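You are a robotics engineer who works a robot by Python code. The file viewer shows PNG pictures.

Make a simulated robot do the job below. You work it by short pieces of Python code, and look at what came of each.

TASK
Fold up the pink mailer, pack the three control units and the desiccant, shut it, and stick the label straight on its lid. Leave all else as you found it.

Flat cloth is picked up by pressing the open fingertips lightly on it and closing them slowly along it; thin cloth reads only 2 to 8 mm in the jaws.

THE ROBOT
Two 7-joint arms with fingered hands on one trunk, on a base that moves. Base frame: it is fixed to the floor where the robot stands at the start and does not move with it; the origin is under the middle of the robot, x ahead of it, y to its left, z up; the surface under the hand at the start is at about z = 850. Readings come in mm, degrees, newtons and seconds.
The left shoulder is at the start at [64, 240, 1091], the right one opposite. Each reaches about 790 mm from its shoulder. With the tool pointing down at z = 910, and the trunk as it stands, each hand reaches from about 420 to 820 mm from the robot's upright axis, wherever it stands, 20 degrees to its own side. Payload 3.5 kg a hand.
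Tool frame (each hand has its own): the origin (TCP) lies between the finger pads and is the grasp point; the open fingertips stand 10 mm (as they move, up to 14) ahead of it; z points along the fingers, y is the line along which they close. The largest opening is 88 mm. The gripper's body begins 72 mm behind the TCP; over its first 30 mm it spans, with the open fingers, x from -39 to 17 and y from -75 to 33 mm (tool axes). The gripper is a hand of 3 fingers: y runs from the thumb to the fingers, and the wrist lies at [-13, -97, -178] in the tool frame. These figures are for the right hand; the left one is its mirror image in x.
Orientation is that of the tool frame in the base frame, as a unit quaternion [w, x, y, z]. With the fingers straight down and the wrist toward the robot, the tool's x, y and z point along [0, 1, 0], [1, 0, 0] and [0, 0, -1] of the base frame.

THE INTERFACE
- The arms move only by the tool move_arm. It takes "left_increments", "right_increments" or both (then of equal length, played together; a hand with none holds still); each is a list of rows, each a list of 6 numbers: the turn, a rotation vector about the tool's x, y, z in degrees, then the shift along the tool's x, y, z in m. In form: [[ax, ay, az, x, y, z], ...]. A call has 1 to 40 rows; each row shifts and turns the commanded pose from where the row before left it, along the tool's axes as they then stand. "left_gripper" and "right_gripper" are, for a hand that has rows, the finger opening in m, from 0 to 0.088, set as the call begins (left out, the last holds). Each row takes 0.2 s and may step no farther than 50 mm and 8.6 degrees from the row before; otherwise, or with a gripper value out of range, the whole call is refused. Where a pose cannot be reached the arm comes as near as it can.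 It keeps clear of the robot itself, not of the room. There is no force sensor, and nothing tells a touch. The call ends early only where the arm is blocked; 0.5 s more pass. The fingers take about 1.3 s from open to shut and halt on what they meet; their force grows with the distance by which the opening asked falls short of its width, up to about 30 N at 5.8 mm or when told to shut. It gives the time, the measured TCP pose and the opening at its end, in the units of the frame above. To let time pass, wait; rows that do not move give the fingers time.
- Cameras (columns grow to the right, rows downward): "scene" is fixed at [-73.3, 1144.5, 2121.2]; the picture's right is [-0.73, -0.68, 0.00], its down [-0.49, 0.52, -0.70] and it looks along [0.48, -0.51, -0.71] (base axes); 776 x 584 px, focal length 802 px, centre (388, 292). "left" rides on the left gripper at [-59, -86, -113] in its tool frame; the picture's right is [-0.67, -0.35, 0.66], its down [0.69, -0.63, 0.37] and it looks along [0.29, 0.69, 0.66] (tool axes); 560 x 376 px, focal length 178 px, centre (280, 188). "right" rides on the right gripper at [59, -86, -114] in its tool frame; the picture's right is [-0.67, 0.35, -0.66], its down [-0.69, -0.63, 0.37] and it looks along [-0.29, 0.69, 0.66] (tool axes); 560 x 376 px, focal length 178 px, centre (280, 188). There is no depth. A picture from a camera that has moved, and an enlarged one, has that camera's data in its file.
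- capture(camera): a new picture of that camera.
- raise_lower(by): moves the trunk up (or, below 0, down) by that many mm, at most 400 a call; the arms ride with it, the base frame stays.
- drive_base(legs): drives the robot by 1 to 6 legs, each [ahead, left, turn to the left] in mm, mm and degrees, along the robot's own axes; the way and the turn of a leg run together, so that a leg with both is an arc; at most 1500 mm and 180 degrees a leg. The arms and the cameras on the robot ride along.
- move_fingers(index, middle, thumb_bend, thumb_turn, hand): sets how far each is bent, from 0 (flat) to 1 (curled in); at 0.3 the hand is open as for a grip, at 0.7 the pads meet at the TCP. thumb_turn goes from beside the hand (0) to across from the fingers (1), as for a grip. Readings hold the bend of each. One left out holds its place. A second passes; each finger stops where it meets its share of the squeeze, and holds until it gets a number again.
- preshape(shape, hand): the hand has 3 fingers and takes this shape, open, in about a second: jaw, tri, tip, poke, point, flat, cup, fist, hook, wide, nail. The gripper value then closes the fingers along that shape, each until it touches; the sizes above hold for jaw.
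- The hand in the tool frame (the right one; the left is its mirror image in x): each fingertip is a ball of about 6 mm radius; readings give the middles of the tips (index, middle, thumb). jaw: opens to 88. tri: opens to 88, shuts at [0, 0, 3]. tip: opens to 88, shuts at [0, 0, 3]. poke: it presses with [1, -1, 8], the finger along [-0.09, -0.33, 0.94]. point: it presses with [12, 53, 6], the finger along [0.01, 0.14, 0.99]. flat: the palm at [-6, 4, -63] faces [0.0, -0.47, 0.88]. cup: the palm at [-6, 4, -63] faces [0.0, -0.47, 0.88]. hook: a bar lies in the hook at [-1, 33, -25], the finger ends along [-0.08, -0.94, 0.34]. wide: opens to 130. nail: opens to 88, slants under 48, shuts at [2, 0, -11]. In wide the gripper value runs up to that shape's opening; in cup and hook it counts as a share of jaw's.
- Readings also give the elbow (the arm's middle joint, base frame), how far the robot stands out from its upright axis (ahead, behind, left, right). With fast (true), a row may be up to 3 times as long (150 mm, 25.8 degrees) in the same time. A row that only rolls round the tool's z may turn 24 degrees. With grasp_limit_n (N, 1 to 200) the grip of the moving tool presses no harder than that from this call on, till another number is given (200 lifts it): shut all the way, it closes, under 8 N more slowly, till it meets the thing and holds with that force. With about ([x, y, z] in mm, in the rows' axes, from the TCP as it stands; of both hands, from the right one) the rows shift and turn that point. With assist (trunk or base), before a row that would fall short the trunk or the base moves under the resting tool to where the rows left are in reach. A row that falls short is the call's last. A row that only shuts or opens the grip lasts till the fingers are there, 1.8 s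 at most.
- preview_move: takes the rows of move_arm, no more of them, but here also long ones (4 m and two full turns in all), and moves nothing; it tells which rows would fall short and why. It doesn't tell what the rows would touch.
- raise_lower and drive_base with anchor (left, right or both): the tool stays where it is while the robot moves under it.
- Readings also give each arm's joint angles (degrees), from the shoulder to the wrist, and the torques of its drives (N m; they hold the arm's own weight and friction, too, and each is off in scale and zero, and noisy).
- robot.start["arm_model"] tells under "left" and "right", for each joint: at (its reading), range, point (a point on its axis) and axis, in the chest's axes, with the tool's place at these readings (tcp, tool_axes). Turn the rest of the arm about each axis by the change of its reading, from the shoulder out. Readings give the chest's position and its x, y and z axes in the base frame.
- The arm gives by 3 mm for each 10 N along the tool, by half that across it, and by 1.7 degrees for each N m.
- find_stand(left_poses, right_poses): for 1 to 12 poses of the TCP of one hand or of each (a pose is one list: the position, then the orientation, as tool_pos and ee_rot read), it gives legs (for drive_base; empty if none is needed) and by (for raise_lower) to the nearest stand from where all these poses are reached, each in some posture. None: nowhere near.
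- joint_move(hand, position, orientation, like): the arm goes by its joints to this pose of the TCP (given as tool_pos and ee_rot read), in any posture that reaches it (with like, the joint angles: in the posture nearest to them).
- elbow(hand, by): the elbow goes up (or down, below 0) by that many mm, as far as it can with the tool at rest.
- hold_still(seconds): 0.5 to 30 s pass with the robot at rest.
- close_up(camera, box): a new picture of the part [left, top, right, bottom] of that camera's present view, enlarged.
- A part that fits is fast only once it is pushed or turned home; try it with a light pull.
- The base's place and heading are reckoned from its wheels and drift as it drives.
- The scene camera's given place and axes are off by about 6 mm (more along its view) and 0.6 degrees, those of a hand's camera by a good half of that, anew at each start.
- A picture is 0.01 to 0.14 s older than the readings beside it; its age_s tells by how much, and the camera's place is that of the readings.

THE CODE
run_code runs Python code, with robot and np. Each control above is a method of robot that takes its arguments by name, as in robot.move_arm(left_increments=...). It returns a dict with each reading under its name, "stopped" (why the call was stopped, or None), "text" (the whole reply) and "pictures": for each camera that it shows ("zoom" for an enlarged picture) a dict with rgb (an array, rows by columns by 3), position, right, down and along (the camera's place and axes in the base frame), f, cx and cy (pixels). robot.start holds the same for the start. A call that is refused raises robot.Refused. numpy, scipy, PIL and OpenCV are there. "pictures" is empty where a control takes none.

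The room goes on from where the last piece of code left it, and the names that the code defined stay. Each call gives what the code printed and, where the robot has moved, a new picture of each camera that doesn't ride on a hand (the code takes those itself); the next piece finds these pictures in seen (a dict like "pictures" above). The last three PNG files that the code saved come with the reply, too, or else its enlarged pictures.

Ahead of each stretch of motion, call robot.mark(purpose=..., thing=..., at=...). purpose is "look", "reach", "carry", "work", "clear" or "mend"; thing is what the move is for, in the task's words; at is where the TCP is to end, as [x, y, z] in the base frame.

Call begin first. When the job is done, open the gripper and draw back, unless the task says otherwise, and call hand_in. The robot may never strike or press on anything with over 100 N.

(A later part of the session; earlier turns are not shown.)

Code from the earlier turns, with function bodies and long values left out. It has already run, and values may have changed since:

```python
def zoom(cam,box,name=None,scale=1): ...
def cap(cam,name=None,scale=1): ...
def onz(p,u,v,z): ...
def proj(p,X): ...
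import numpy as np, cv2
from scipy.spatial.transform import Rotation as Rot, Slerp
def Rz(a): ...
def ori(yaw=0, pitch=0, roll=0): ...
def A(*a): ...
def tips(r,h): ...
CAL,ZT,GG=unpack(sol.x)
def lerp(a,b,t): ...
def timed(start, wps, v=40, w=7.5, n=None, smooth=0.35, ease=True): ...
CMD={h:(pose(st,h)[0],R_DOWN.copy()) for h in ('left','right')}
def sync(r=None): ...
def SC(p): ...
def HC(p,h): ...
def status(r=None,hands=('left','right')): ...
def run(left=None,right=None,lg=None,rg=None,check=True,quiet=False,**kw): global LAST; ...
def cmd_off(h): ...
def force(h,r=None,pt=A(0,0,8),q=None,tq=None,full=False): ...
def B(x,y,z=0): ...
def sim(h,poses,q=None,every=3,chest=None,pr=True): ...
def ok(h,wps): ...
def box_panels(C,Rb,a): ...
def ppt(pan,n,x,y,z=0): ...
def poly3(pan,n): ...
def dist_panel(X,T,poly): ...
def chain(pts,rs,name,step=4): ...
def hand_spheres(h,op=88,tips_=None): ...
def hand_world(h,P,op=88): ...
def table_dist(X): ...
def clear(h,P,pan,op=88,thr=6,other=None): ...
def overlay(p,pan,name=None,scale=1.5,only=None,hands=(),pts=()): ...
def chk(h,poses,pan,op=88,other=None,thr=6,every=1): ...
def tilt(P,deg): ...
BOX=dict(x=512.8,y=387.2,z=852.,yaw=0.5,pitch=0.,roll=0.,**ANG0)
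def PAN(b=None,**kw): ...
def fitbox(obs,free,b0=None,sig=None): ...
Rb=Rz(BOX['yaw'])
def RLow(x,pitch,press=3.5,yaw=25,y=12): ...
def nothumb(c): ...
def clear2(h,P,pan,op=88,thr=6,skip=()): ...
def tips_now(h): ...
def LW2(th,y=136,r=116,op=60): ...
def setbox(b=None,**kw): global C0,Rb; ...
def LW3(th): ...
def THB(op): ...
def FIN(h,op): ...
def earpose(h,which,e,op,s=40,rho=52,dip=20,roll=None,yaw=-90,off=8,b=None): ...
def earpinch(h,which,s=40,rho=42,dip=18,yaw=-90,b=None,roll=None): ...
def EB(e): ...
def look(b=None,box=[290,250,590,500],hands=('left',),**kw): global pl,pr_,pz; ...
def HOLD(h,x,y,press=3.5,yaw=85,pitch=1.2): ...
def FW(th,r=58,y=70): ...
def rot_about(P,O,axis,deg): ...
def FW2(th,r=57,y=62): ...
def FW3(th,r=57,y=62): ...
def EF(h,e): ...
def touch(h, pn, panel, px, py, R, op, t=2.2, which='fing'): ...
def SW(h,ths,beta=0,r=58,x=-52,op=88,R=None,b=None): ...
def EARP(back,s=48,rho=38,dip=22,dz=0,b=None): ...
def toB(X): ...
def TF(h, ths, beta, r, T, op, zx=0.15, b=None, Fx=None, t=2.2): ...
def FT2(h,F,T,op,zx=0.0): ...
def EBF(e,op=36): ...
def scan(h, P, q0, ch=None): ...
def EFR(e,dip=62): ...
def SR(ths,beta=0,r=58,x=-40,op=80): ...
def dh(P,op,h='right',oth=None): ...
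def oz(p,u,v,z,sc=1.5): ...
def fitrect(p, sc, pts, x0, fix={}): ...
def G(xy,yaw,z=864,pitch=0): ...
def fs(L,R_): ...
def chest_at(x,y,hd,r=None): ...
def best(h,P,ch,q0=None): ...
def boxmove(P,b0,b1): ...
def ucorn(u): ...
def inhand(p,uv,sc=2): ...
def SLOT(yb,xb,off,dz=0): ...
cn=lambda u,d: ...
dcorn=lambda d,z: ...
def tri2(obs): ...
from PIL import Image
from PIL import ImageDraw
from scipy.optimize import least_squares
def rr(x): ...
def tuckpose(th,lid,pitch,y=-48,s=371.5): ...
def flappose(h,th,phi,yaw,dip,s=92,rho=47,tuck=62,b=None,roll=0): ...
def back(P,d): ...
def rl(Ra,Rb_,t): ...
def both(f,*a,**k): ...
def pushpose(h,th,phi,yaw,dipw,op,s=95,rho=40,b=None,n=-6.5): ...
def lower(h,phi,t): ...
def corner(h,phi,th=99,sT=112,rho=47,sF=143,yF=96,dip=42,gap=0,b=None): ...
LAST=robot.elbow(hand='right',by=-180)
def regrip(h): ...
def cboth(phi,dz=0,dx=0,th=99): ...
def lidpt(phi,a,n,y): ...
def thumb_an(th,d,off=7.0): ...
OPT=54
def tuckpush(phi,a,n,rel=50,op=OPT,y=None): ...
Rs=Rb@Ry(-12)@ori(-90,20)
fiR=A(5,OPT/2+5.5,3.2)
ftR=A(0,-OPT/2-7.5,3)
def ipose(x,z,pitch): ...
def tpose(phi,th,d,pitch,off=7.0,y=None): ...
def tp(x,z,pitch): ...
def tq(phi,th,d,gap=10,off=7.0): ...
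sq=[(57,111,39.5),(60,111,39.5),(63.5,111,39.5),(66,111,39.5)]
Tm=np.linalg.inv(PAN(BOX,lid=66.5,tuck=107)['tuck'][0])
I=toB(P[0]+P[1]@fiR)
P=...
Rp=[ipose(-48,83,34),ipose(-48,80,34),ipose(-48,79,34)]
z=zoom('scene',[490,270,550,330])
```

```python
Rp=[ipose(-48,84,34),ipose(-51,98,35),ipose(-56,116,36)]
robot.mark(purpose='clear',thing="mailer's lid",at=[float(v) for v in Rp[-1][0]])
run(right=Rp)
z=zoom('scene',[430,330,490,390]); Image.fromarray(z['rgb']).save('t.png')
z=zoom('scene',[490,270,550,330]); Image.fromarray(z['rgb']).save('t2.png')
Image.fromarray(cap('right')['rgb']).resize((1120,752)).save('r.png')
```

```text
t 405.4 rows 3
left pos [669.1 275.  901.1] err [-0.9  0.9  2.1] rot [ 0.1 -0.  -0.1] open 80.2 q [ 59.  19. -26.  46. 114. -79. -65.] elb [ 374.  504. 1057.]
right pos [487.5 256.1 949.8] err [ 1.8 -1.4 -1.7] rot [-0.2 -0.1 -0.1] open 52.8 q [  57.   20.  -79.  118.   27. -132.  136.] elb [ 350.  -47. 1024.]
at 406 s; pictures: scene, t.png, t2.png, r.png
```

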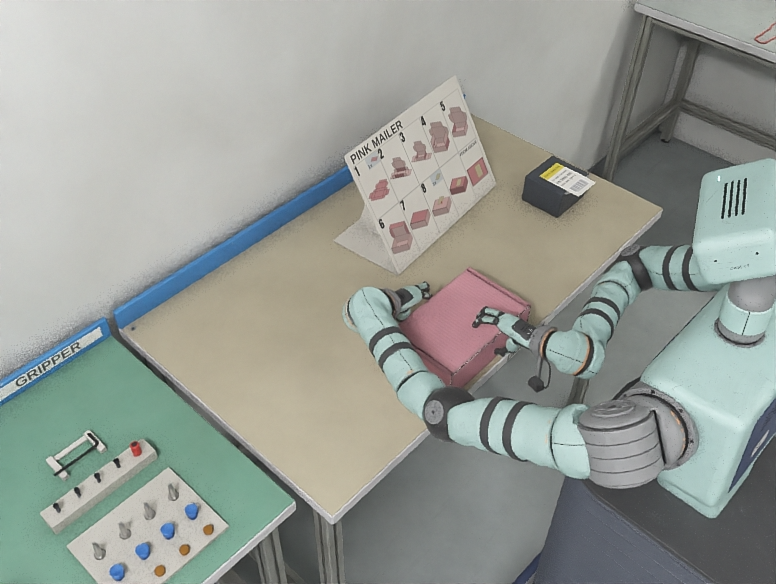

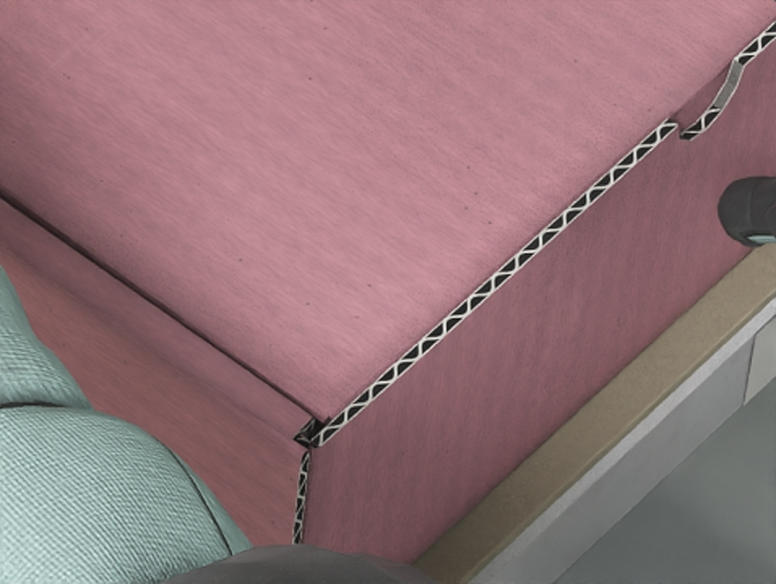

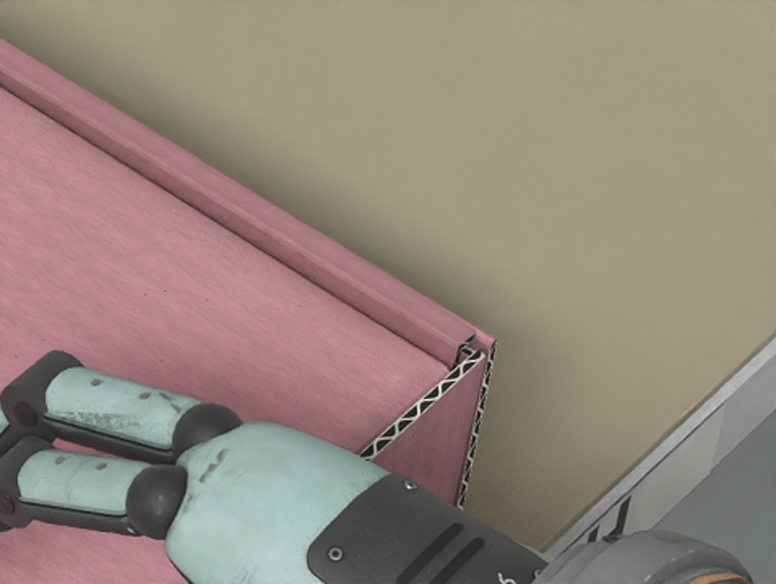

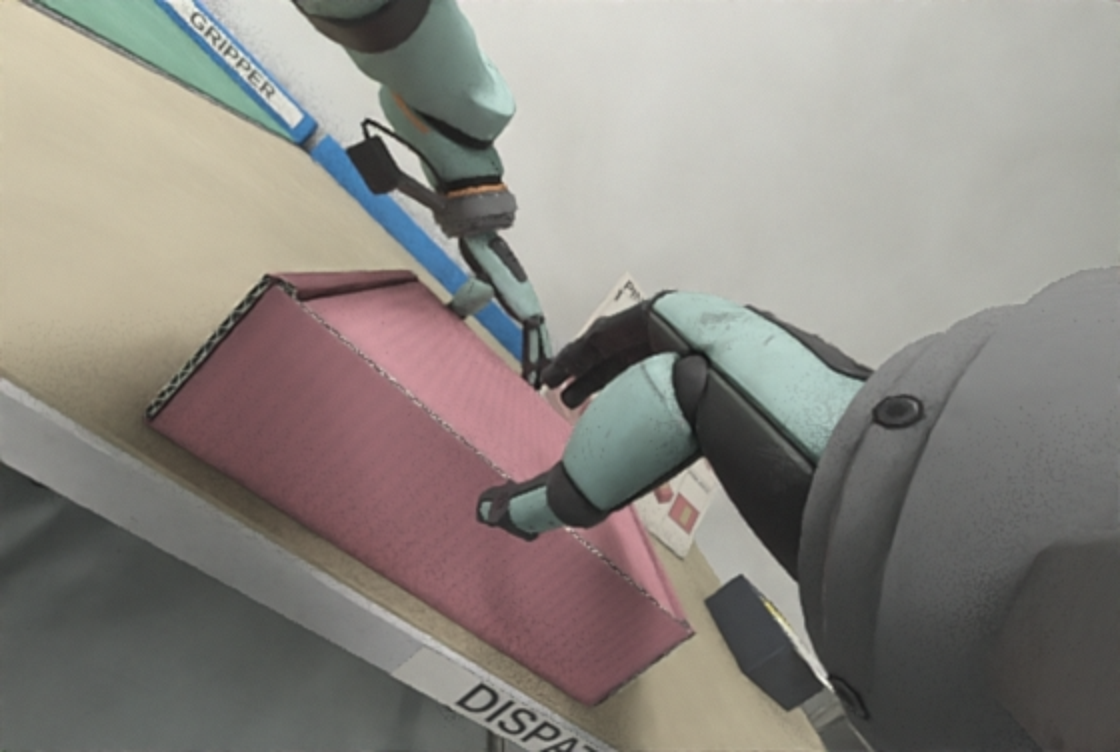

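```python
rawL=zoom('scene',[515,150,605,220]); Image.fromarray(rawL['rgb']).resize((1164,876),Image.LANCZOS).save('t.png'); pL=SC(rawL)
rawC=zoom('scene',[415,145,505,220]); Image.fromarray(rawC['rgb']).resize((1164,876),Image.LANCZOS).save('t2.png'); pC=SC(rawC)
rawR=zoom('right',[340,275,460,365]); Image.fromarray(rawR['rgb']).resize((1120,752),Image.LANCZOS).save('r.png'); pR=HC(rawR,'right')
print(rawL['rgb'].shape,rawR['rgb'].shape)
```

```text
(584, 776, 3) (376, 560, 3)
at 406 s; pictures: t.png, t2.png, r.png
```

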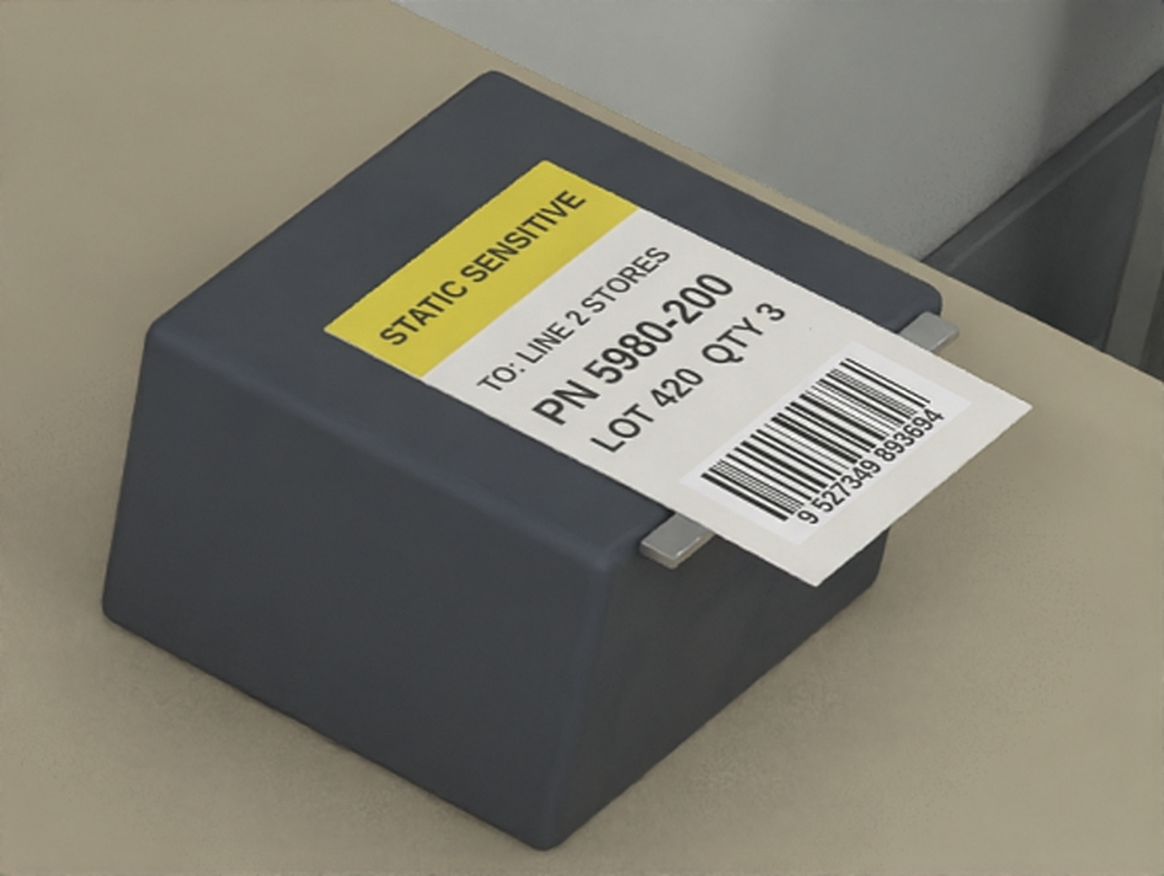

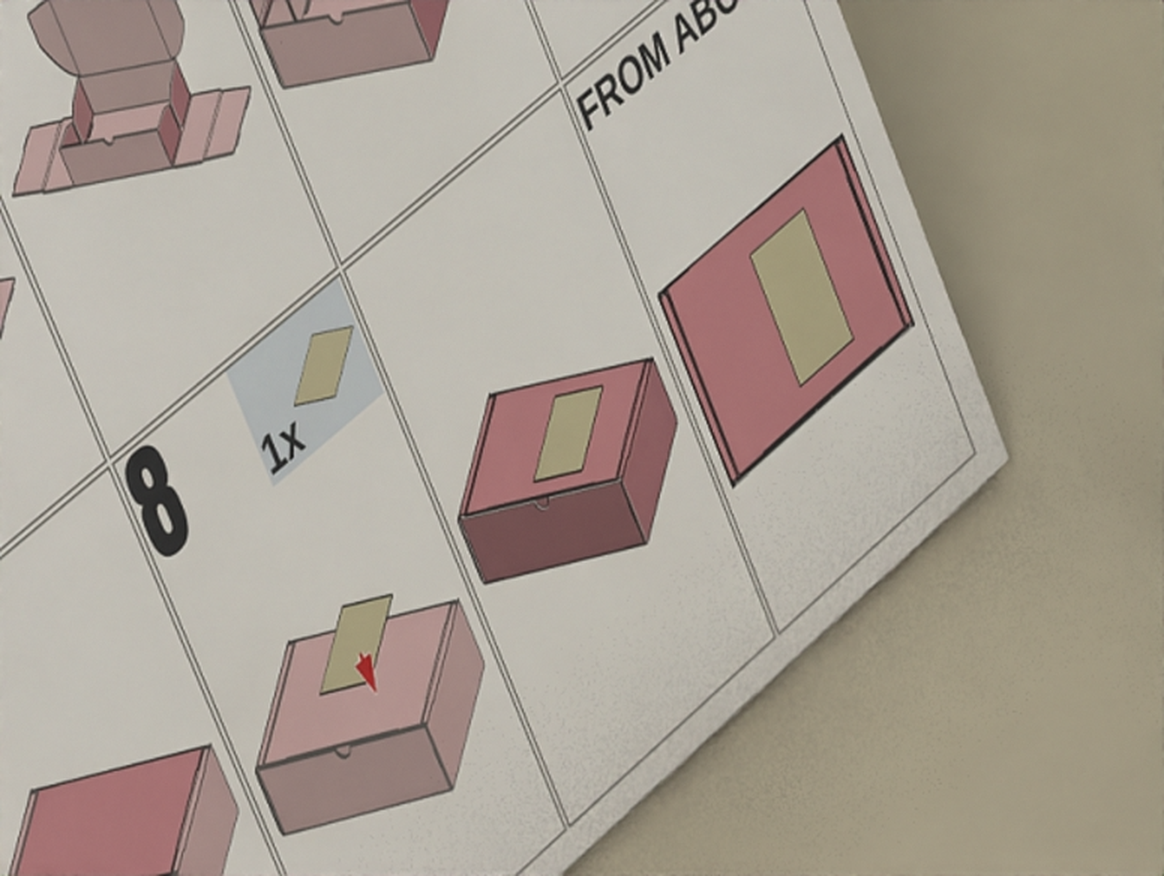

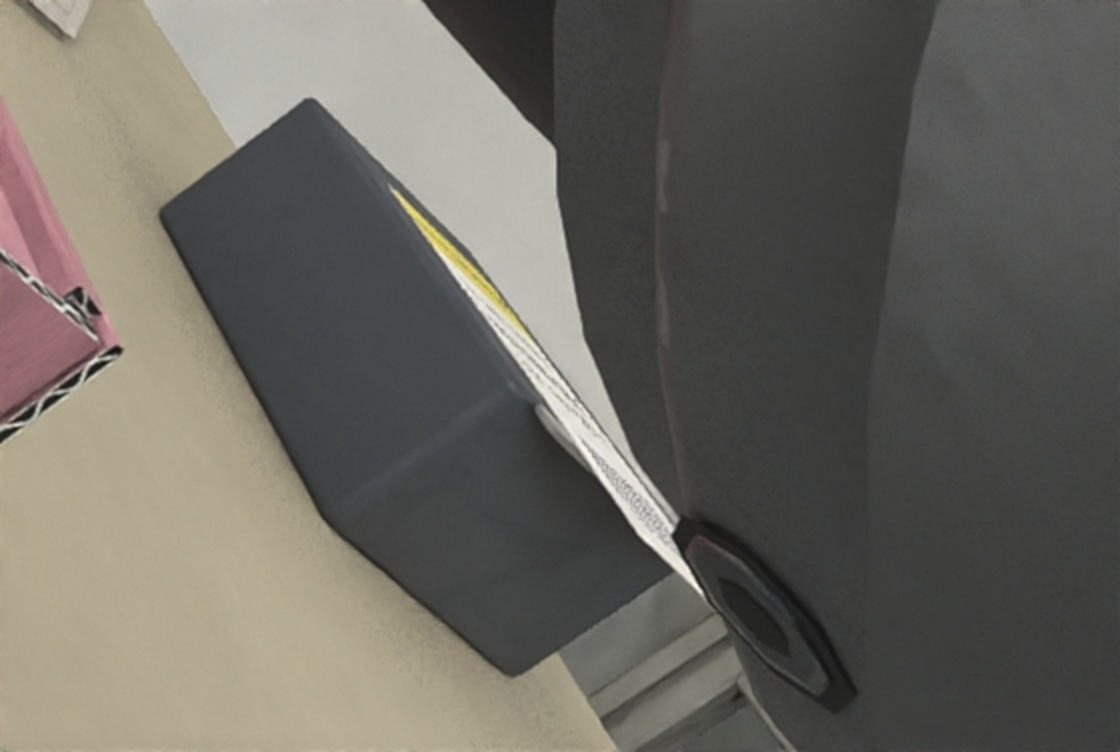

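```python
import cv2
rawC=zoom('scene',[462,152,492,190]); im=Image.fromarray(rawC['rgb']); im.save('t2.png'); print(rawC['rgb'].shape)
Hm=cv2.getPerspectiveTransform(np.float32([[660,292],[842,135],[913,324],[734,486]]),np.float32([[83.2,132],[83.2,-132],[-83.2,-132],[-83.2,132]]))
q=cv2.perspectiveTransform(np.float32([[[751,256],[803,208],[853,339],[801,386]]]),Hm)[0]; print(q.round(1),q.mean(0))
print(tri2([(pL,1.5,324,328),(pR,2,391,186)]))
for z in (922,925):
    C=np.array([onz(pL,u/1.5,v/1.5,z) for u,v in[(324,328),(545,159),(1033,406),(817,586)]]); print(C.round(1),[round(np.linalg.norm(C[i]-C[(i+1)%4]),1) for i in range(4)])
print([onz(pL,u/1.5,v/1.5,850.4).round(1) for u,v in[(104,612),(545,851),(880,578)]])
print([onz(pL,u/1.5,v/1.5,921).round(1) for u,v in[(640,545),(672,560),(958,327)]])
```

```text
(584, 776, 3)
[[ 55.5  19.5]
 [ 57.3 -57.6]
 [-57.5 -58.2]
 [-57.7  18.7]] [ -0.6 -19.4]
(array([ 737.7, -258.8,  925.1]), array([-1.6, -0. ,  0.7,  0.7]))
[[ 738.7 -263.4  922. ]
 [ 739.8 -339.3  922. ]
 [ 625.3 -340.1  922. ]
 [ 623.8 -264.1  922. ]] [np.float64(75.9), np.float64(114.5), np.float64(76.0), np.float64(114.9)]
[[ 736.7 -259.9  925. ]
 [ 737.8 -335.6  925. ]
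 [ 623.6 -336.4  925. ]
 [ 622.1 -260.6  925. ]] [np.float64(75.7), np.float64(114.2), np.float64(75.8), np.float64(114.6)]
[array([ 763.2, -240.2,  850.4]), array([ 656.6, -241.4,  850.4]), array([ 657.6, -358.9,  850.4])]
[array([ 655.8, -251.9,  921. ]), array([ 648.8, -252.4,  921. ]), array([ 650.5, -352.3,  921. ])]
at 406 s; pictures: t2.png
```

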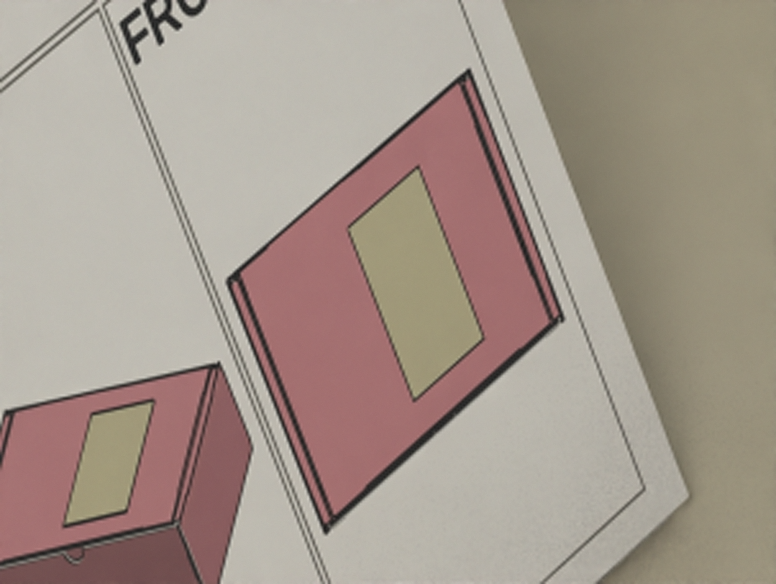

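```python
ps=SC(zoom('scene',[470,150,690,400]))
Image.fromarray(ps['rgb']).save('t.png')
pS=SC(cap('scene'))
print([onz(pS,u,v,850.4).round() for u,v in[(662,208),(560,303),(336,517)]])
print([(y,round(float(table_dist(np.array([[440.,y,845.]]))[0]),1)) for y in (-300,0,234)])
LYAW=1.0
def labpose(pitch,d=0,dz=0,X=A(635.5,-299,924.5)):
    R=ori(LYAW,pitch); return (X-Rz(LYAW)@A(d,0,-dz)-R@A(0,0,3),R)
for pt in(60,64,68,72):
    P=labpose(pt); print(pt,clear2('right',P,{},30,40))
    X,r,nm=hand_world('right',P,30); d=table_dist(X)-r; print({g:round(min(d[[n.startswith(g) for n in nm]])) for g in('cam','wrist','flange')})
R0=CMD['right'][1]; PRE=labpose(64,42,4)
Rw=[(A(480,190,978),rl(R0,PRE[1],0.15)),(A(490,60,985),rl(R0,PRE[1],0.4)),(A(535,-180,962),rl(R0,PRE[1],0.85)),(PRE[0]+A(-22,12,6),PRE[1]),PRE]
Rp=timed(CMD['right'],Rw,v=42); print(len(Rp),ok('right',Rp+[labpose(64)]))
o=sim('right',Rp+[labpose(64)],every=3)
```

```text
[array([ 492., -457.,  850.]), array([484.,  -8., 850.]), array([464., 691., 850.])]
[(-300, 44.2), (0, 39.8), (234, 36.3)]
60 ['TABLE:cam 36']
{'cam': 36, 'wrist': 38, 'flange': 48}
64 ['TABLE:cam 25']
{'cam': 25, 'wrist': 26, 'flange': 38}
68 ['TABLE:cam 14']
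{'cam': 14, 'wrist': 14, 'flange': 27}
72 ['TABLE:cam 2']
{'cam': 2, 'wrist': 3, 'flange': 17}
16 every row is in reach
0 [  54.   23.  -77.  121.   23. -130.  132.] elb [ 341.  -61. 1017.] 
3 [  46.   46.  -75.  137.    8. -117.  126.] elb [ 298. -179. 1041.] 
6 [ 35.  70. -69. 138. -14. -90. 129.] elb [ 218. -270. 1103.] 
9 [ 11.  80. -46. 124. -40. -64. 142.] elb [ 139. -299. 1126.] 
12 [ -7.  60. -10. 100. -91. -30. 163.] elb [  74. -268. 1042.] 
13 [ -2.  68. -20.  91. -90. -40. 170.] elb [ 100. -283. 1070.] ERR 2
14 [  6.  70. -29.  82. -90. -46. 170.] elb [ 127. -286. 1080.] ERR 6
15 [ 11.  70. -34.  77. -90. -48. 170.] elb [ 145. -284. 1082.] ERR 7
16 [ 22.  67. -43.  68. -90. -47. 170.] elb [ 186. -272. 1077.] ERR 8
at 406 s; pictures: scene, t.png
```

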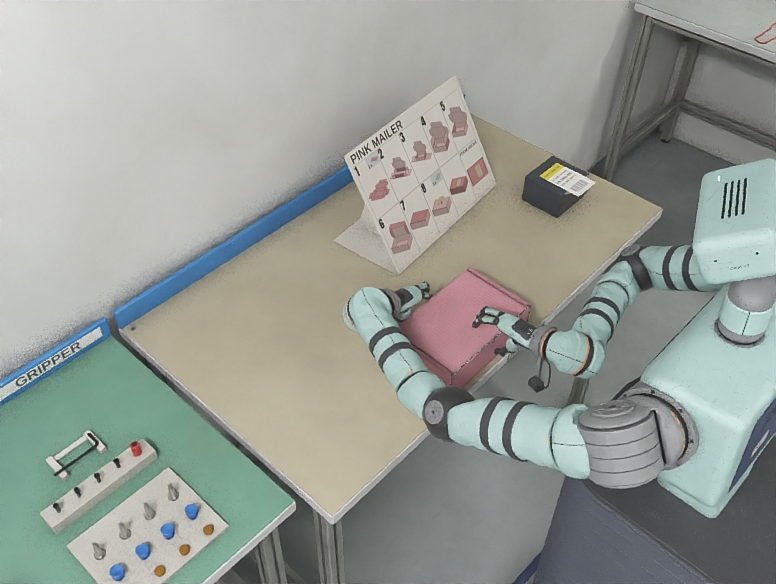

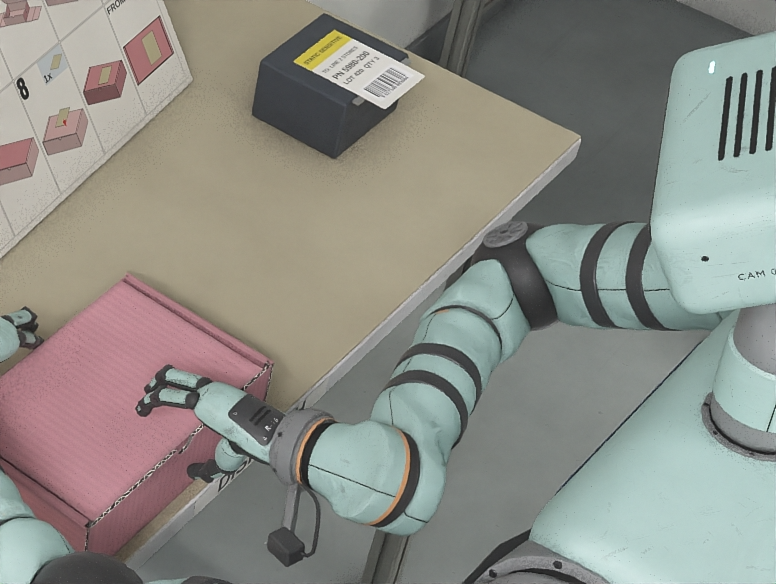

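```python
P=labpose(64)
for q0 in ([20,60,-40,70,-80,-50,160],[60,50,-70,70,-20,-70,120],[0,40,0,70,60,-40,0],[40,40,-20,70,60,40,0]):
    sim('right',[P]*6,q=q0,every=5)
print('stand y=60')
ch=chest_at(54,60,0)
RP=(B(-47,-19,97),Rb@ori(0,68))
for Pp in (P,RP):
    for q0 in ([20,60,-40,90,-40,-70,140],[50,20,-70,110,20,-120,130]):
        sim('right',[Pp]*6,q=q0,every=5,chest=ch)
print(robot.find_stand(right_poses=[list(P[0])+list(np.roll(Rot.from_matrix(P[1]).as_quat(),1))])['text'] if 'Rot' in globals() else '')
```

```text
0 [ 22.  67. -43.  68. -90. -47. 170.] elb [ 186. -272. 1077.] ERR 8
1 [ 22.  67. -43.  68. -90. -47. 170.] elb [ 186. -272. 1077.] ERR 8
2 [ 22.  67. -43.  68. -90. -47. 170.] elb [ 186. -272. 1077.] ERR 8
3 [ 22.  67. -43.  68. -90. -47. 170.] elb [ 186. -272. 1077.] ERR 8
4 [ 22.  67. -43.  68. -90. -47. 170.] elb [ 186. -272. 1077.] ERR 8
5 [ 22.  67. -43.  68. -90. -47. 170.] elb [ 186. -272. 1077.] ERR 8
0 [ 22.  67. -43.  68. -90. -47. 170.] elb [ 186. -272. 1077.] ERR 8
1 [ 22.  67. -43.  68. -90. -47. 170.] elb [ 186. -272. 1077.] ERR 8
2 [ 22.  67. -43.  68. -90. -47. 170.] elb [ 186. -272. 1077.] ERR 8
3 [ 22.  67. -43.  68. -90. -47. 170.] elb [ 186. -272. 1077.] ERR 8
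4 [ 22.  67. -43.  68. -90. -47. 170.] elb [ 186. -272. 1077.] ERR 8
5 [ 22.  67. -43.  68. -90. -47. 170.] elb [ 186. -272. 1077.] ERR 8
0 [ 19.  62. -32.  62.  48.  44.  -1.] elb [ 183. -260. 1052.] 
5 [ 19.  61. -32.  62.  48.  44.  -0.] elb [ 183. -259. 1051.] 
0 [ 18.  60. -28.  62.  44.  42.   2.] elb [ 180. -257. 1045.] 
5 [ 18.  60. -28.  62.  44.  42.   2.] elb [ 180. -256. 1044.] 
stand y=60
0 [ 18.  55. -37.  90. -72. -44. 150.] elb [ 181. -413. 1020.] 
5 [ 13.  47. -24.  90. -84. -33. 146.] elb [ 162. -389.  986.] 
0 [ 30.  64. -58.  91. -58. -60. 158.] elb [ 214. -430. 1067.] 
5 [ 16.  52. -31.  90. -76. -40. 148.] elb [ 173. -405. 1007.] 
0 [  44.  -10.  -74.   68.  -41. -100.  127.] elb [271. -79. 969.] 
5 [ 43. -10. -73.  68. -43. -98. 125.] elb [266. -79. 966.] 
0 [  55.   -8.  -85.   69.  -19. -114.  139.] elb [ 308.  -77. 1001.] 
5 [  48.   -9.  -78.   69.  -33. -105.  130.] elb [285. -80. 979.] 
legs: []
by: -100.0
at 406 s; pictures: scene
```

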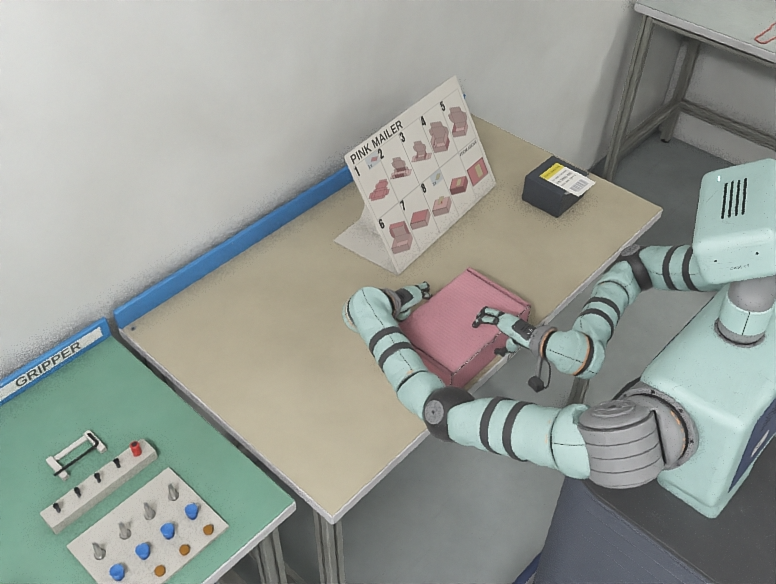

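```python
import io,contextlib
def quiet(f,*a,**k):
    with contextlib.redirect_stdout(io.StringIO()): return f(*a,**k)
path=Rp+[labpose(64)]
for dy,dz in[(0,-100),(0,-180),(0,-250),(-100,0),(-100,-100),(-170,0),(-170,-100),(-230,0)]:
    c0=chest_at(54,234+dy,0); ch=(c0[0]+A(0,0,dz),c0[1]); q=np.array(LAST['right_joint angles'])
    for s in np.linspace(0,1,6):
        c1=chest_at(54,234+dy*s,0); q=quiet(sim,'right',[CMD['right']],q=q,chest=(c1[0]+A(0,0,dz*s),c1[1]))[-1][0]
    o=quiet(sim,'right',path,q=q,chest=ch); Q=np.array([x[0] for x in o])
    q2=quiet(sim,'right',[lerp(path[-1],RP,t) for t in np.linspace(0,1,14)],q=Q[-1],chest=ch)[-1]
    print(dy,dz,'start',q.round(),'pinch',Q[-1].round(),o[-1][1][3].round(),'max q7',Q[:,6].max().round(),'max q6',Q[:,5].max().round(),'place',q2[0].round(),q2[1][3].round())
```

```text
0 -100 start [  45.    8.  -55.  125.   19. -132.  102.] pinch [10. 60. -3. 79. 34. 18. 18.] [ 149. -266.  948.] max q7 98.0 max q6 18.0 place [ -2. -16. -34. 117. -72. -28.  59.] [ 84.  90. 811.]
0 -180 start [  48.   -5.  -42.  126.   20. -139.   88.] pinch [10. 66.  3. 87. 42.  7. 21.] [ 146. -283.  900.] max q7 83.0 max q6 7.0 place [ 17.  -7. -38. 125. -45. -57.  52.] [172.  53. 730.]
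0 -250 start [  57.  -15.  -30.  124.   22. -146.   80.] pinch [12. 71.  8. 90. 75. -4. -2.] [ 151. -292.  856.] max q7 75.0 max q6 -4.0 place [ 33.  -4. -37. 129. -28. -78.  53.] [252.  49. 692.]
-100 0 start [  50.   -1.  -71.   97.   10. -121.  119.] pinch [ 15.  56. -28.  81. -91. -37. 169.] [ 167. -348. 1026.] max q7 169.0 max q6 -33.0 place [ 23.  -4. -57.  86. -70. -74. 110.] [195. -57. 915.]
-100 -100 start [  54.   -6.  -59.  105.   17. -132.  109.] pinch [  9.  43.   5.  97. -28.  -3.  72.] [ 146. -312.  879.] max q7 105.0 max q6 -3.0 place [ 24.  -8. -52. 101. -62. -69.  86.] [198. -36. 821.]
-170 0 start [  59.  -13.  -73.   79.   13. -119.  124.] pinch [ 13.  48. -25.  90. -82. -34. 148.] [ 164. -391.  993.] max q7 148.0 max q6 -34.0 place [ 32. -14. -62.  69. -64. -84. 118.] [225. -69. 944.]
-170 -100 start [  65.  -14.  -62.   88.   22. -130.  118.] pinch [ 15.  59. -21. 105. -49. -34. 122.] [ 167. -427.  939.] max q7 125.0 max q6 -34.0 place [ 41. -11. -61.  86. -47. -90. 102.] [263. -74. 864.]
-230 0 start [  81.  -21.  -85.   59.   37. -115.  140.] pinch [ 21.  52. -42.  94. -62. -50. 140.] [ 197. -454. 1010.] max q7 141.0 max q6 -50.0 place [  55.  -21.  -80.   48.  -28. -105.  138.] [ 276.  -73. 1011.]
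at 406 s; pictures: none, as the robot has not moved
```

```python
setbox(BOX,lid=91,tuck=90,back=90)
LSB=(B(58,30,140),Rs)
Lp=timed(CMD['left'],[(B(114,36,64),Rs),(B(108,35,118),Rs),LSB],v=22)
PRE=labpose(64,45,6); PR0=(PRE[0]+A(-10,180,10),PRE[1])
Rw=[(A(480,190,978),rl(R0,PRE[1],0.2)),(A(500,60,985),rl(R0,PRE[1],0.6)),PR0]
Rp=timed(CMD['right'],Rw,v=42); print(len(Lp),len(Rp),ok('left',Lp),ok('right',Rp))
pn=PAN(BOX)
print([clear2('left',P,pn,88,8) for P in Lp]); print([clear2('right',P,pn,54,14) for P in Rp])
o=sim('right',Rp,every=4)
robot.mark(purpose='reach',thing='label',at=[float(v) for v in PRE[0]])
run(left=Lp,right=Rp,lg=0,rg=30)
LAST=robot.drive_base(legs=[[0,-180,0]],anchor='left')
print(LAST['stopped'],LAST['robot x, y, heading']); sync(); status()
print(cmd_off('left').round(1),cmd_off('right').round(1))
```

```text
7 11 every row is in reach every row is in reach
[['back:idx1 7', 'back:thb0 7', 'lid:idx1 7', 'lid:thb0 7'], [], [], [], [], [], []]
[[], [], [], [], [], [], [], [], [], [], []]
0 [  54.   23.  -77.  121.   23. -130.  132.] elb [ 341.  -61. 1017.] 
4 [  44.   55.  -77.  136.   -6. -107.  129.] elb [ 274. -218. 1063.] 
8 [ 22.  69. -56. 117. -42. -70. 141.] elb [ 180. -276. 1082.] 
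10 [ 11.  63. -37. 104. -63. -52. 147.] elb [ 145. -266. 1045.] 
t 409.4 rows 11
left pos [626.  266.3 993.8] err [-1.7 -2.1  1.8] rot [ 0.1 -0.3 -0.3] open 0.0 q [ 56.  29. -28.  75. 113. -80. -40.] elb [ 364.  557. 1057.]
right pos [ 576.4 -120.9  941.7] err [-1.4 -1.1 -0.1] rot [ 0.  -0.1 -0.1] open 28.9 q [ 44.  76. -86. 106. -40. -84. 167.] elb [ 226. -276. 1137.]
None [54.7, 54.2, -0.1]
left pos [626.2 266.5 994.1] err [0. 0. 0.] rot [0. 0. 0.] open 0.0 q [ 50.  44. -18.  69. 134. -96. -51.] elb [ 325.  458. 1078.]
right pos [ 578.  -302.   941.6] err [0. 0. 0.] rot [0. 0. 0.] open 28.9 q [ 44.  76. -86. 106. -40. -84. 168.] elb [ 224. -455. 1139.]
[[ 0.4  1.  -1.2]
 [-0.6  0.6 -0.6]
 [ 0.4  0.7  0.4]] [[ 0.1 -0.1 -0. ]
 [ 0.5  0.6  0.1]
 [-0.5  0.2  0. ]]
at 413 s; pictures: scene
```

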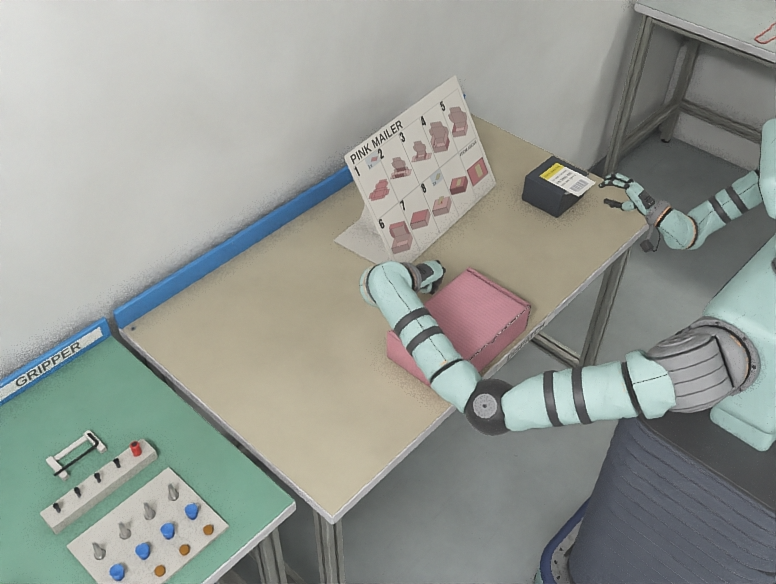

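```python
rawL=zoom('scene',[535,150,645,230]); pL=SC(rawL)
im=Image.fromarray(rawL['rgb']).resize((1552,1168),Image.LANCZOS); d=ImageDraw.Draw(im)
for X in tips(LAST,'right'):
    u,v=proj(pL,X)*2; r=12*pL['f']/np.linalg.norm(X-pL['position']); d.ellipse([u-r,v-r,u+r,v+r],outline=(255,255,0)); print(X.round(1),round(u),round(v))
im.save('t.png')
rawR=zoom('right',[190,120,340,260]); pR=HC(rawR,'right'); Image.fromarray(rawR['rgb']).resize((1120,752),Image.LANCZOS).save('r.png')
Image.fromarray(cap('right')['rgb']).resize((1120,752),Image.LANCZOS).save('r2.png')
print(pR['position'].round(1))
```

```text
[ 589.9 -296.9  960. ] 942 503
[ 590.5 -310.6  958.9] 983 470
[ 571.5 -302.2  922. ] 1007 716
[ 438.2 -250.6  915.8]
at 413 s; pictures: t.png, r.png, r2.png
```

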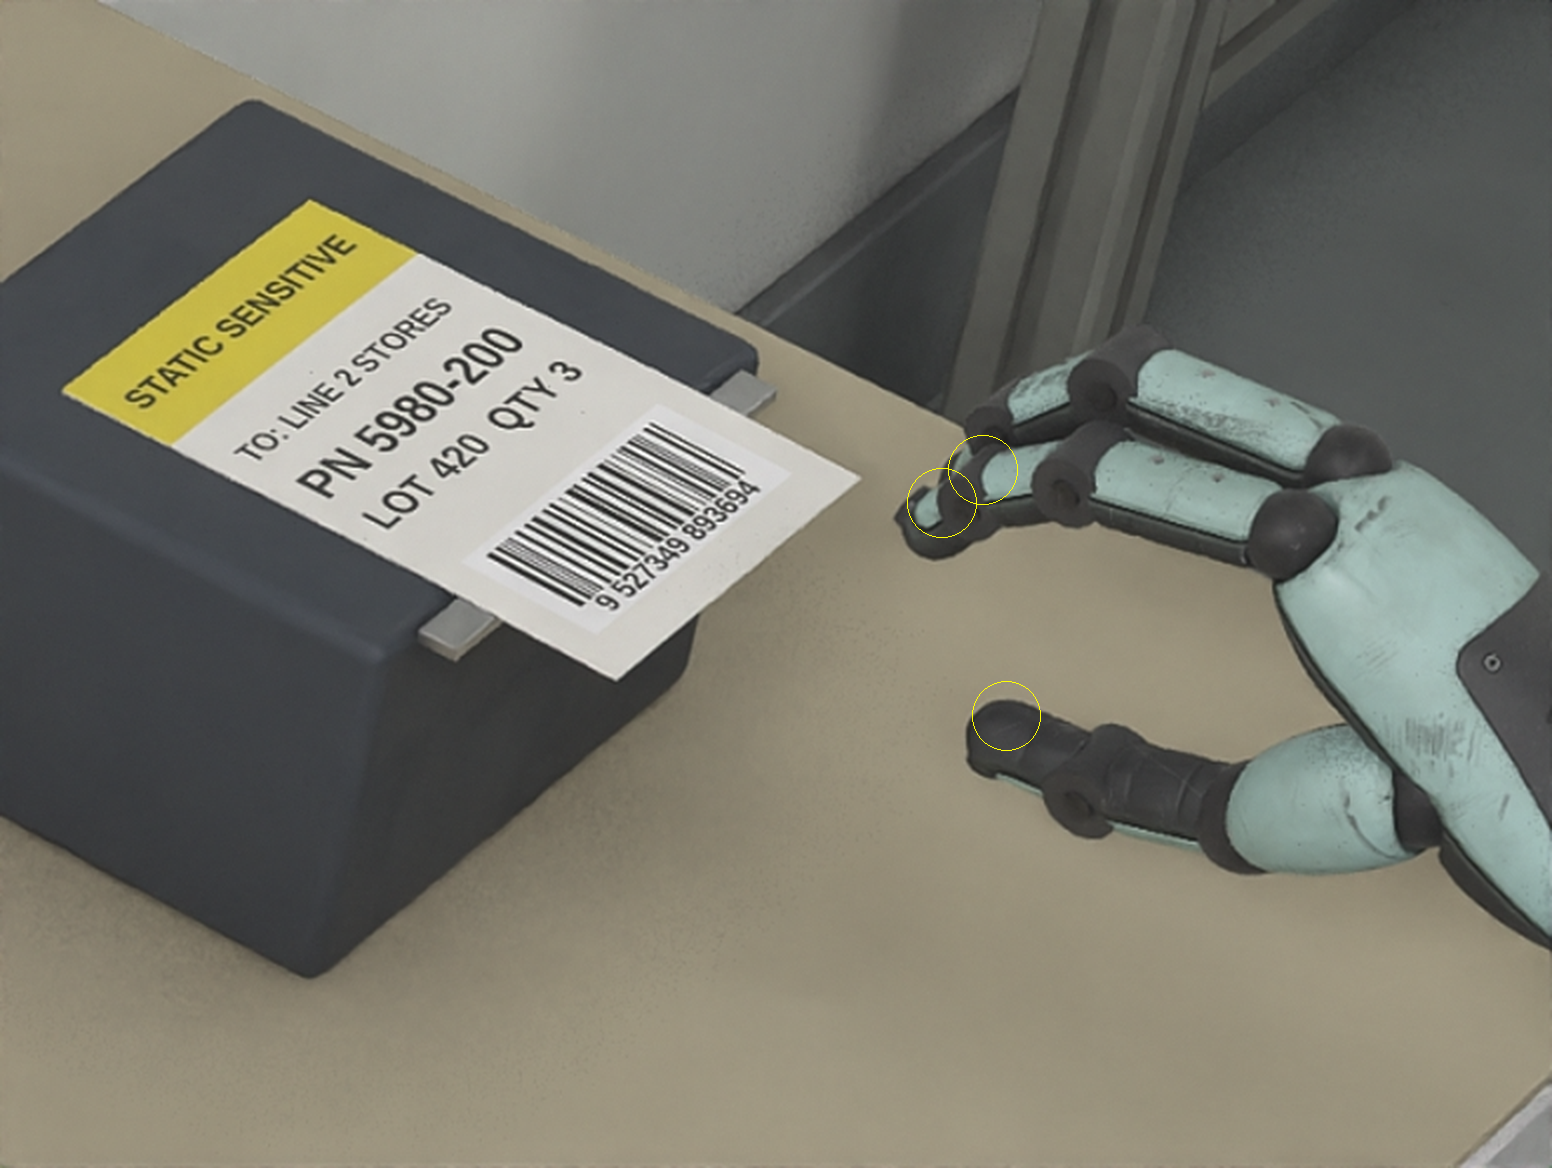

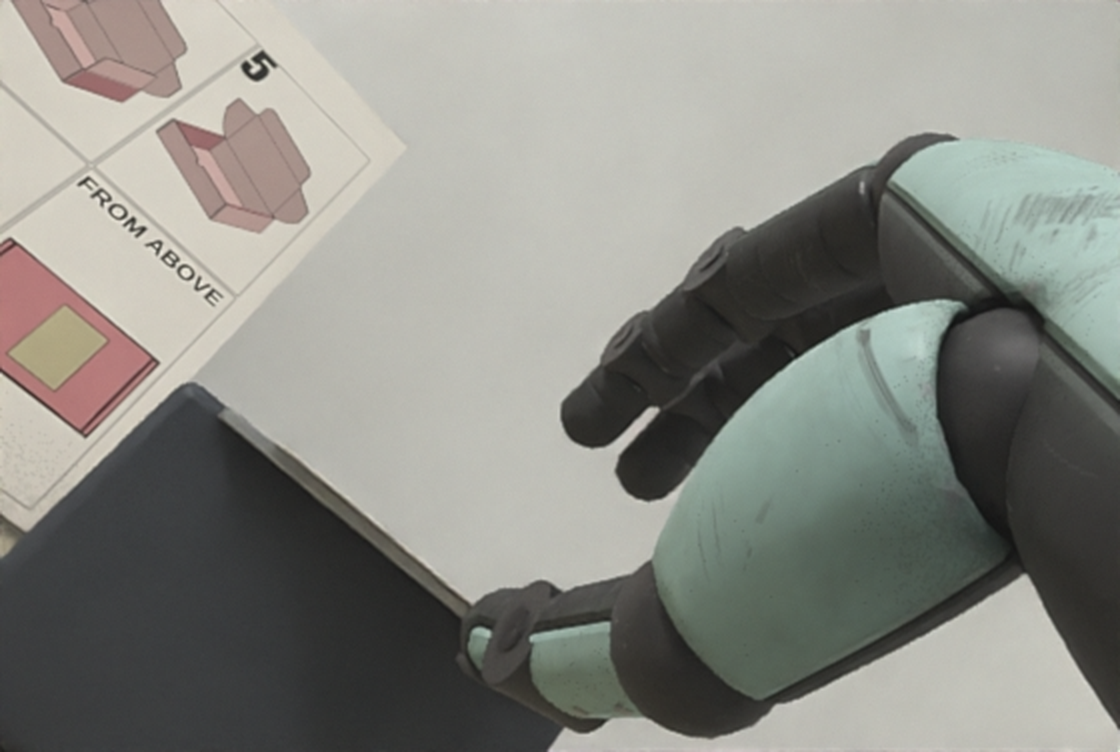

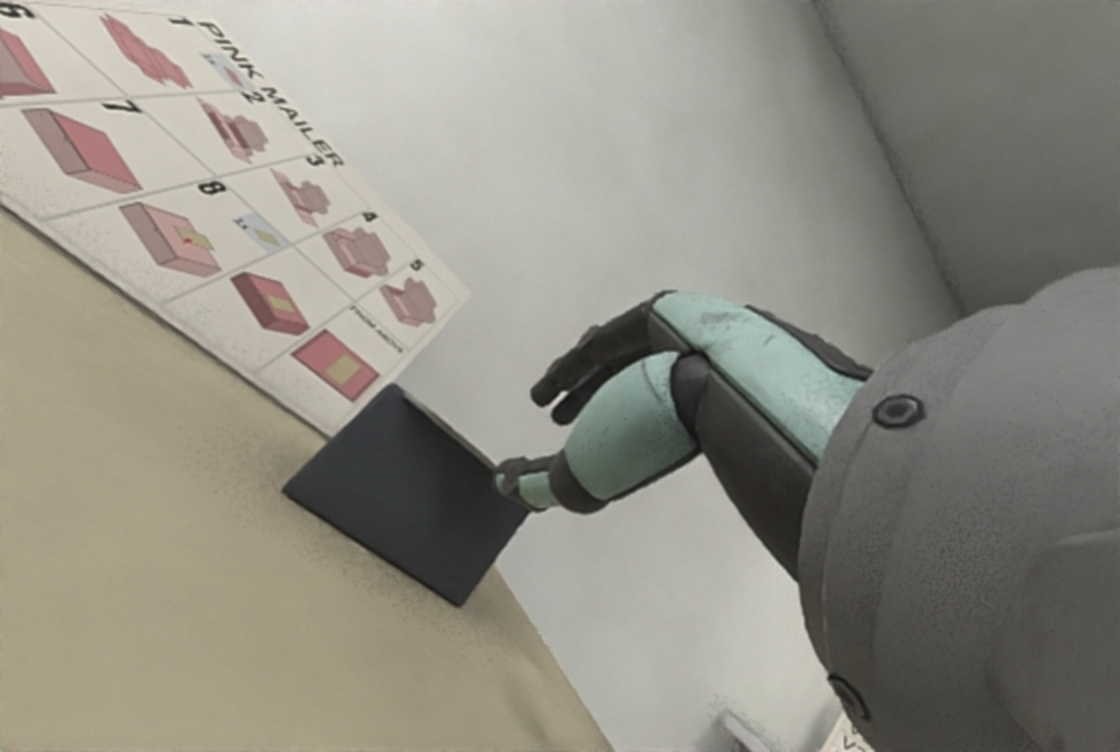

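```python
TR=tips(LAST,'right'); g0=GG[1].copy()
def rr(x):
    GG[1]=A(x[0],x[1],g0[2]); a=SC(rawL)
    return np.r_[proj(a,TR[0])-A(934,523)/2,proj(a,TR[2])-A(1002,736)/2]
s=least_squares(rr,g0[:2]); print(g0,s.x,s.fun.round(1)); GG[1]=A(*s.x,g0[2]); pL=SC(rawL)
rz=zoom('right',[195,185,255,235]); pZ=HC(rz,'right'); Image.fromarray(rz['rgb']).resize((1120,752),Image.LANCZOS).save('r.png')
pF=HC(cap('right'),'right')
print('base corner',tri2([(pL,2,312,976),(pF,2,283,491)]))
for z in (921,923,925):
    C=np.array([onz(pL,u/2,v/2,z) for u,v in[(62,391),(310,200),(861,478),(616,680)]]); print(C.round(1).tolist(),(proj(pZ,C[3])*2).round(),(proj(pZ,C[2])*2).round())
raw2=zoom('scene',[400,245,480,305]); p2=SC(raw2); im=Image.fromarray(raw2['rgb']); d=ImageDraw.Draw(im)
for X in tips(LAST,'left'):
    u,v=proj(p2,X); r=6*p2['f']/np.linalg.norm(X-p2['position']); d.ellipse([u-r,v-r,u+r,v+r],outline=(255,255,0))
im.save('t.png')
```

```text
[-1.3  8.5  0.3] [0.9 3.2] [ 0.8 -0.2 -0.8  0.2]
base corner (array([ 657.1, -243.6,  851.8]), array([-0.4,  1.7,  1.1, -0.2]))
[[741.3, -269.5, 921.0], [742.7, -345.4, 921.0], [628.1, -346.5, 921.0], [626.9, -270.5, 921.0]] [439. 380.] [1230. 1039.]
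[[740.0, -267.2, 923.0], [741.3, -343.0, 923.0], [626.9, -344.0, 923.0], [625.7, -268.1, 923.0]] [435. 335.] [1229. 1001.]
[[738.6, -264.9, 925.0], [740.0, -340.5, 925.0], [625.8, -341.6, 925.0], [624.6, -265.8, 925.0]] [431. 289.] [1228.  963.]
at 413 s; pictures: r.png, t.png
```

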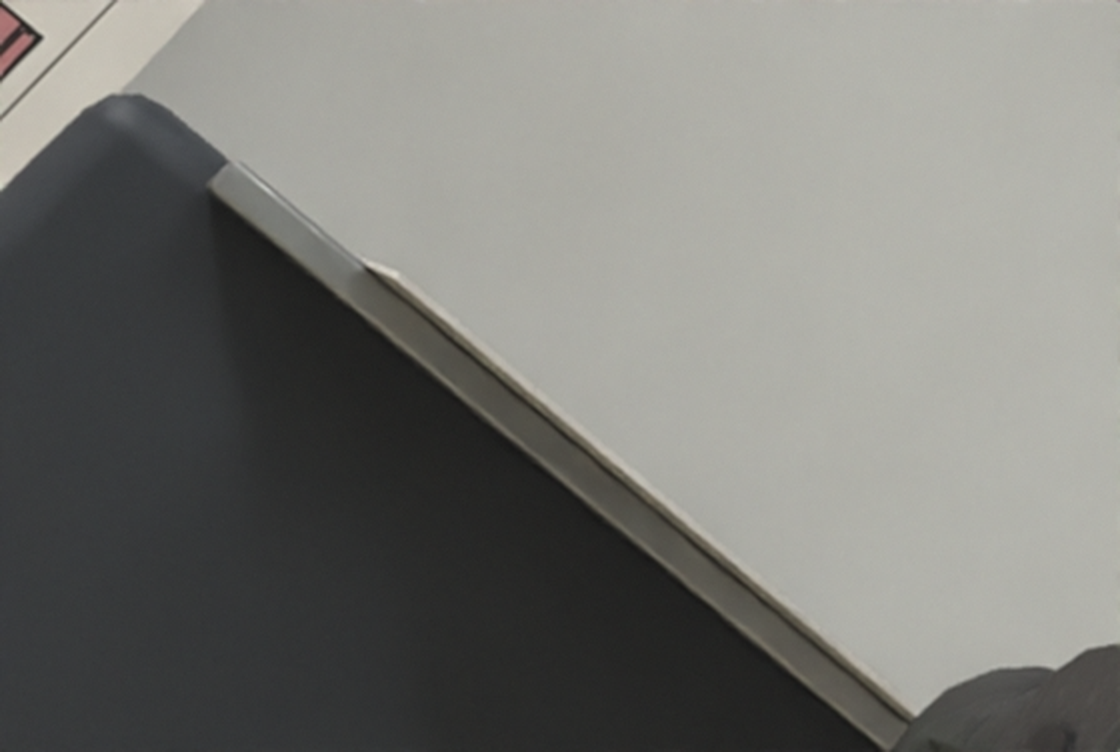

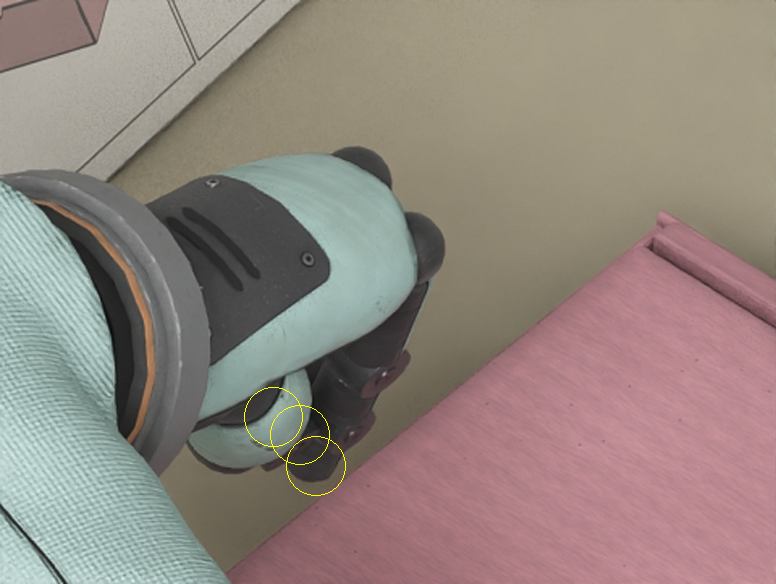

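```python
XL=A(637.5,-302.8,925.3); LYAW=0.9
PP=labpose(64,X=XL)
Rp=timed(CMD['right'],[labpose(64,28,1.5,X=XL),PP],v=16)
print(len(Rp),ok('right',Rp)); o=sim('right',Rp,every=2)
up_=[(PP[0]+A(-12,0,14),PP[1]),(PP[0]+A(-35,0,60),PP[1]),(PP[0]+A(-90,250,85),PP[1])]
print(ok('right',Rp+up_))
print([(P[0]+P[1]@A(0,-21.5,2.5)).round(1) for P in Rp[-3:]],[(P[0]+P[1]@A(5,20.5,3.3)).round(1) for P in Rp[-3:]])
```

```text
5 every row is in reach
0 [ 36.  74. -75. 104. -45. -77. 163.] elb [ 215. -459. 1116.] 
2 [ 27.  66. -57.  96. -56. -62. 157.] elb [ 202. -446. 1071.] 
4 [ 22.  58. -45.  91. -65. -51. 152.] elb [ 196. -429. 1038.] 
every row is in reach
[array([ 605.3, -303.2,  907.9]), array([ 620.2, -303.1,  906.6]), array([ 627.6, -303. ,  906.2])] [array([ 624.4, -297.9,  945.3]), array([ 639.2, -297.8,  944. ]), array([ 646.7, -297.7,  943.6])]
at 413 s; pictures: scene
```

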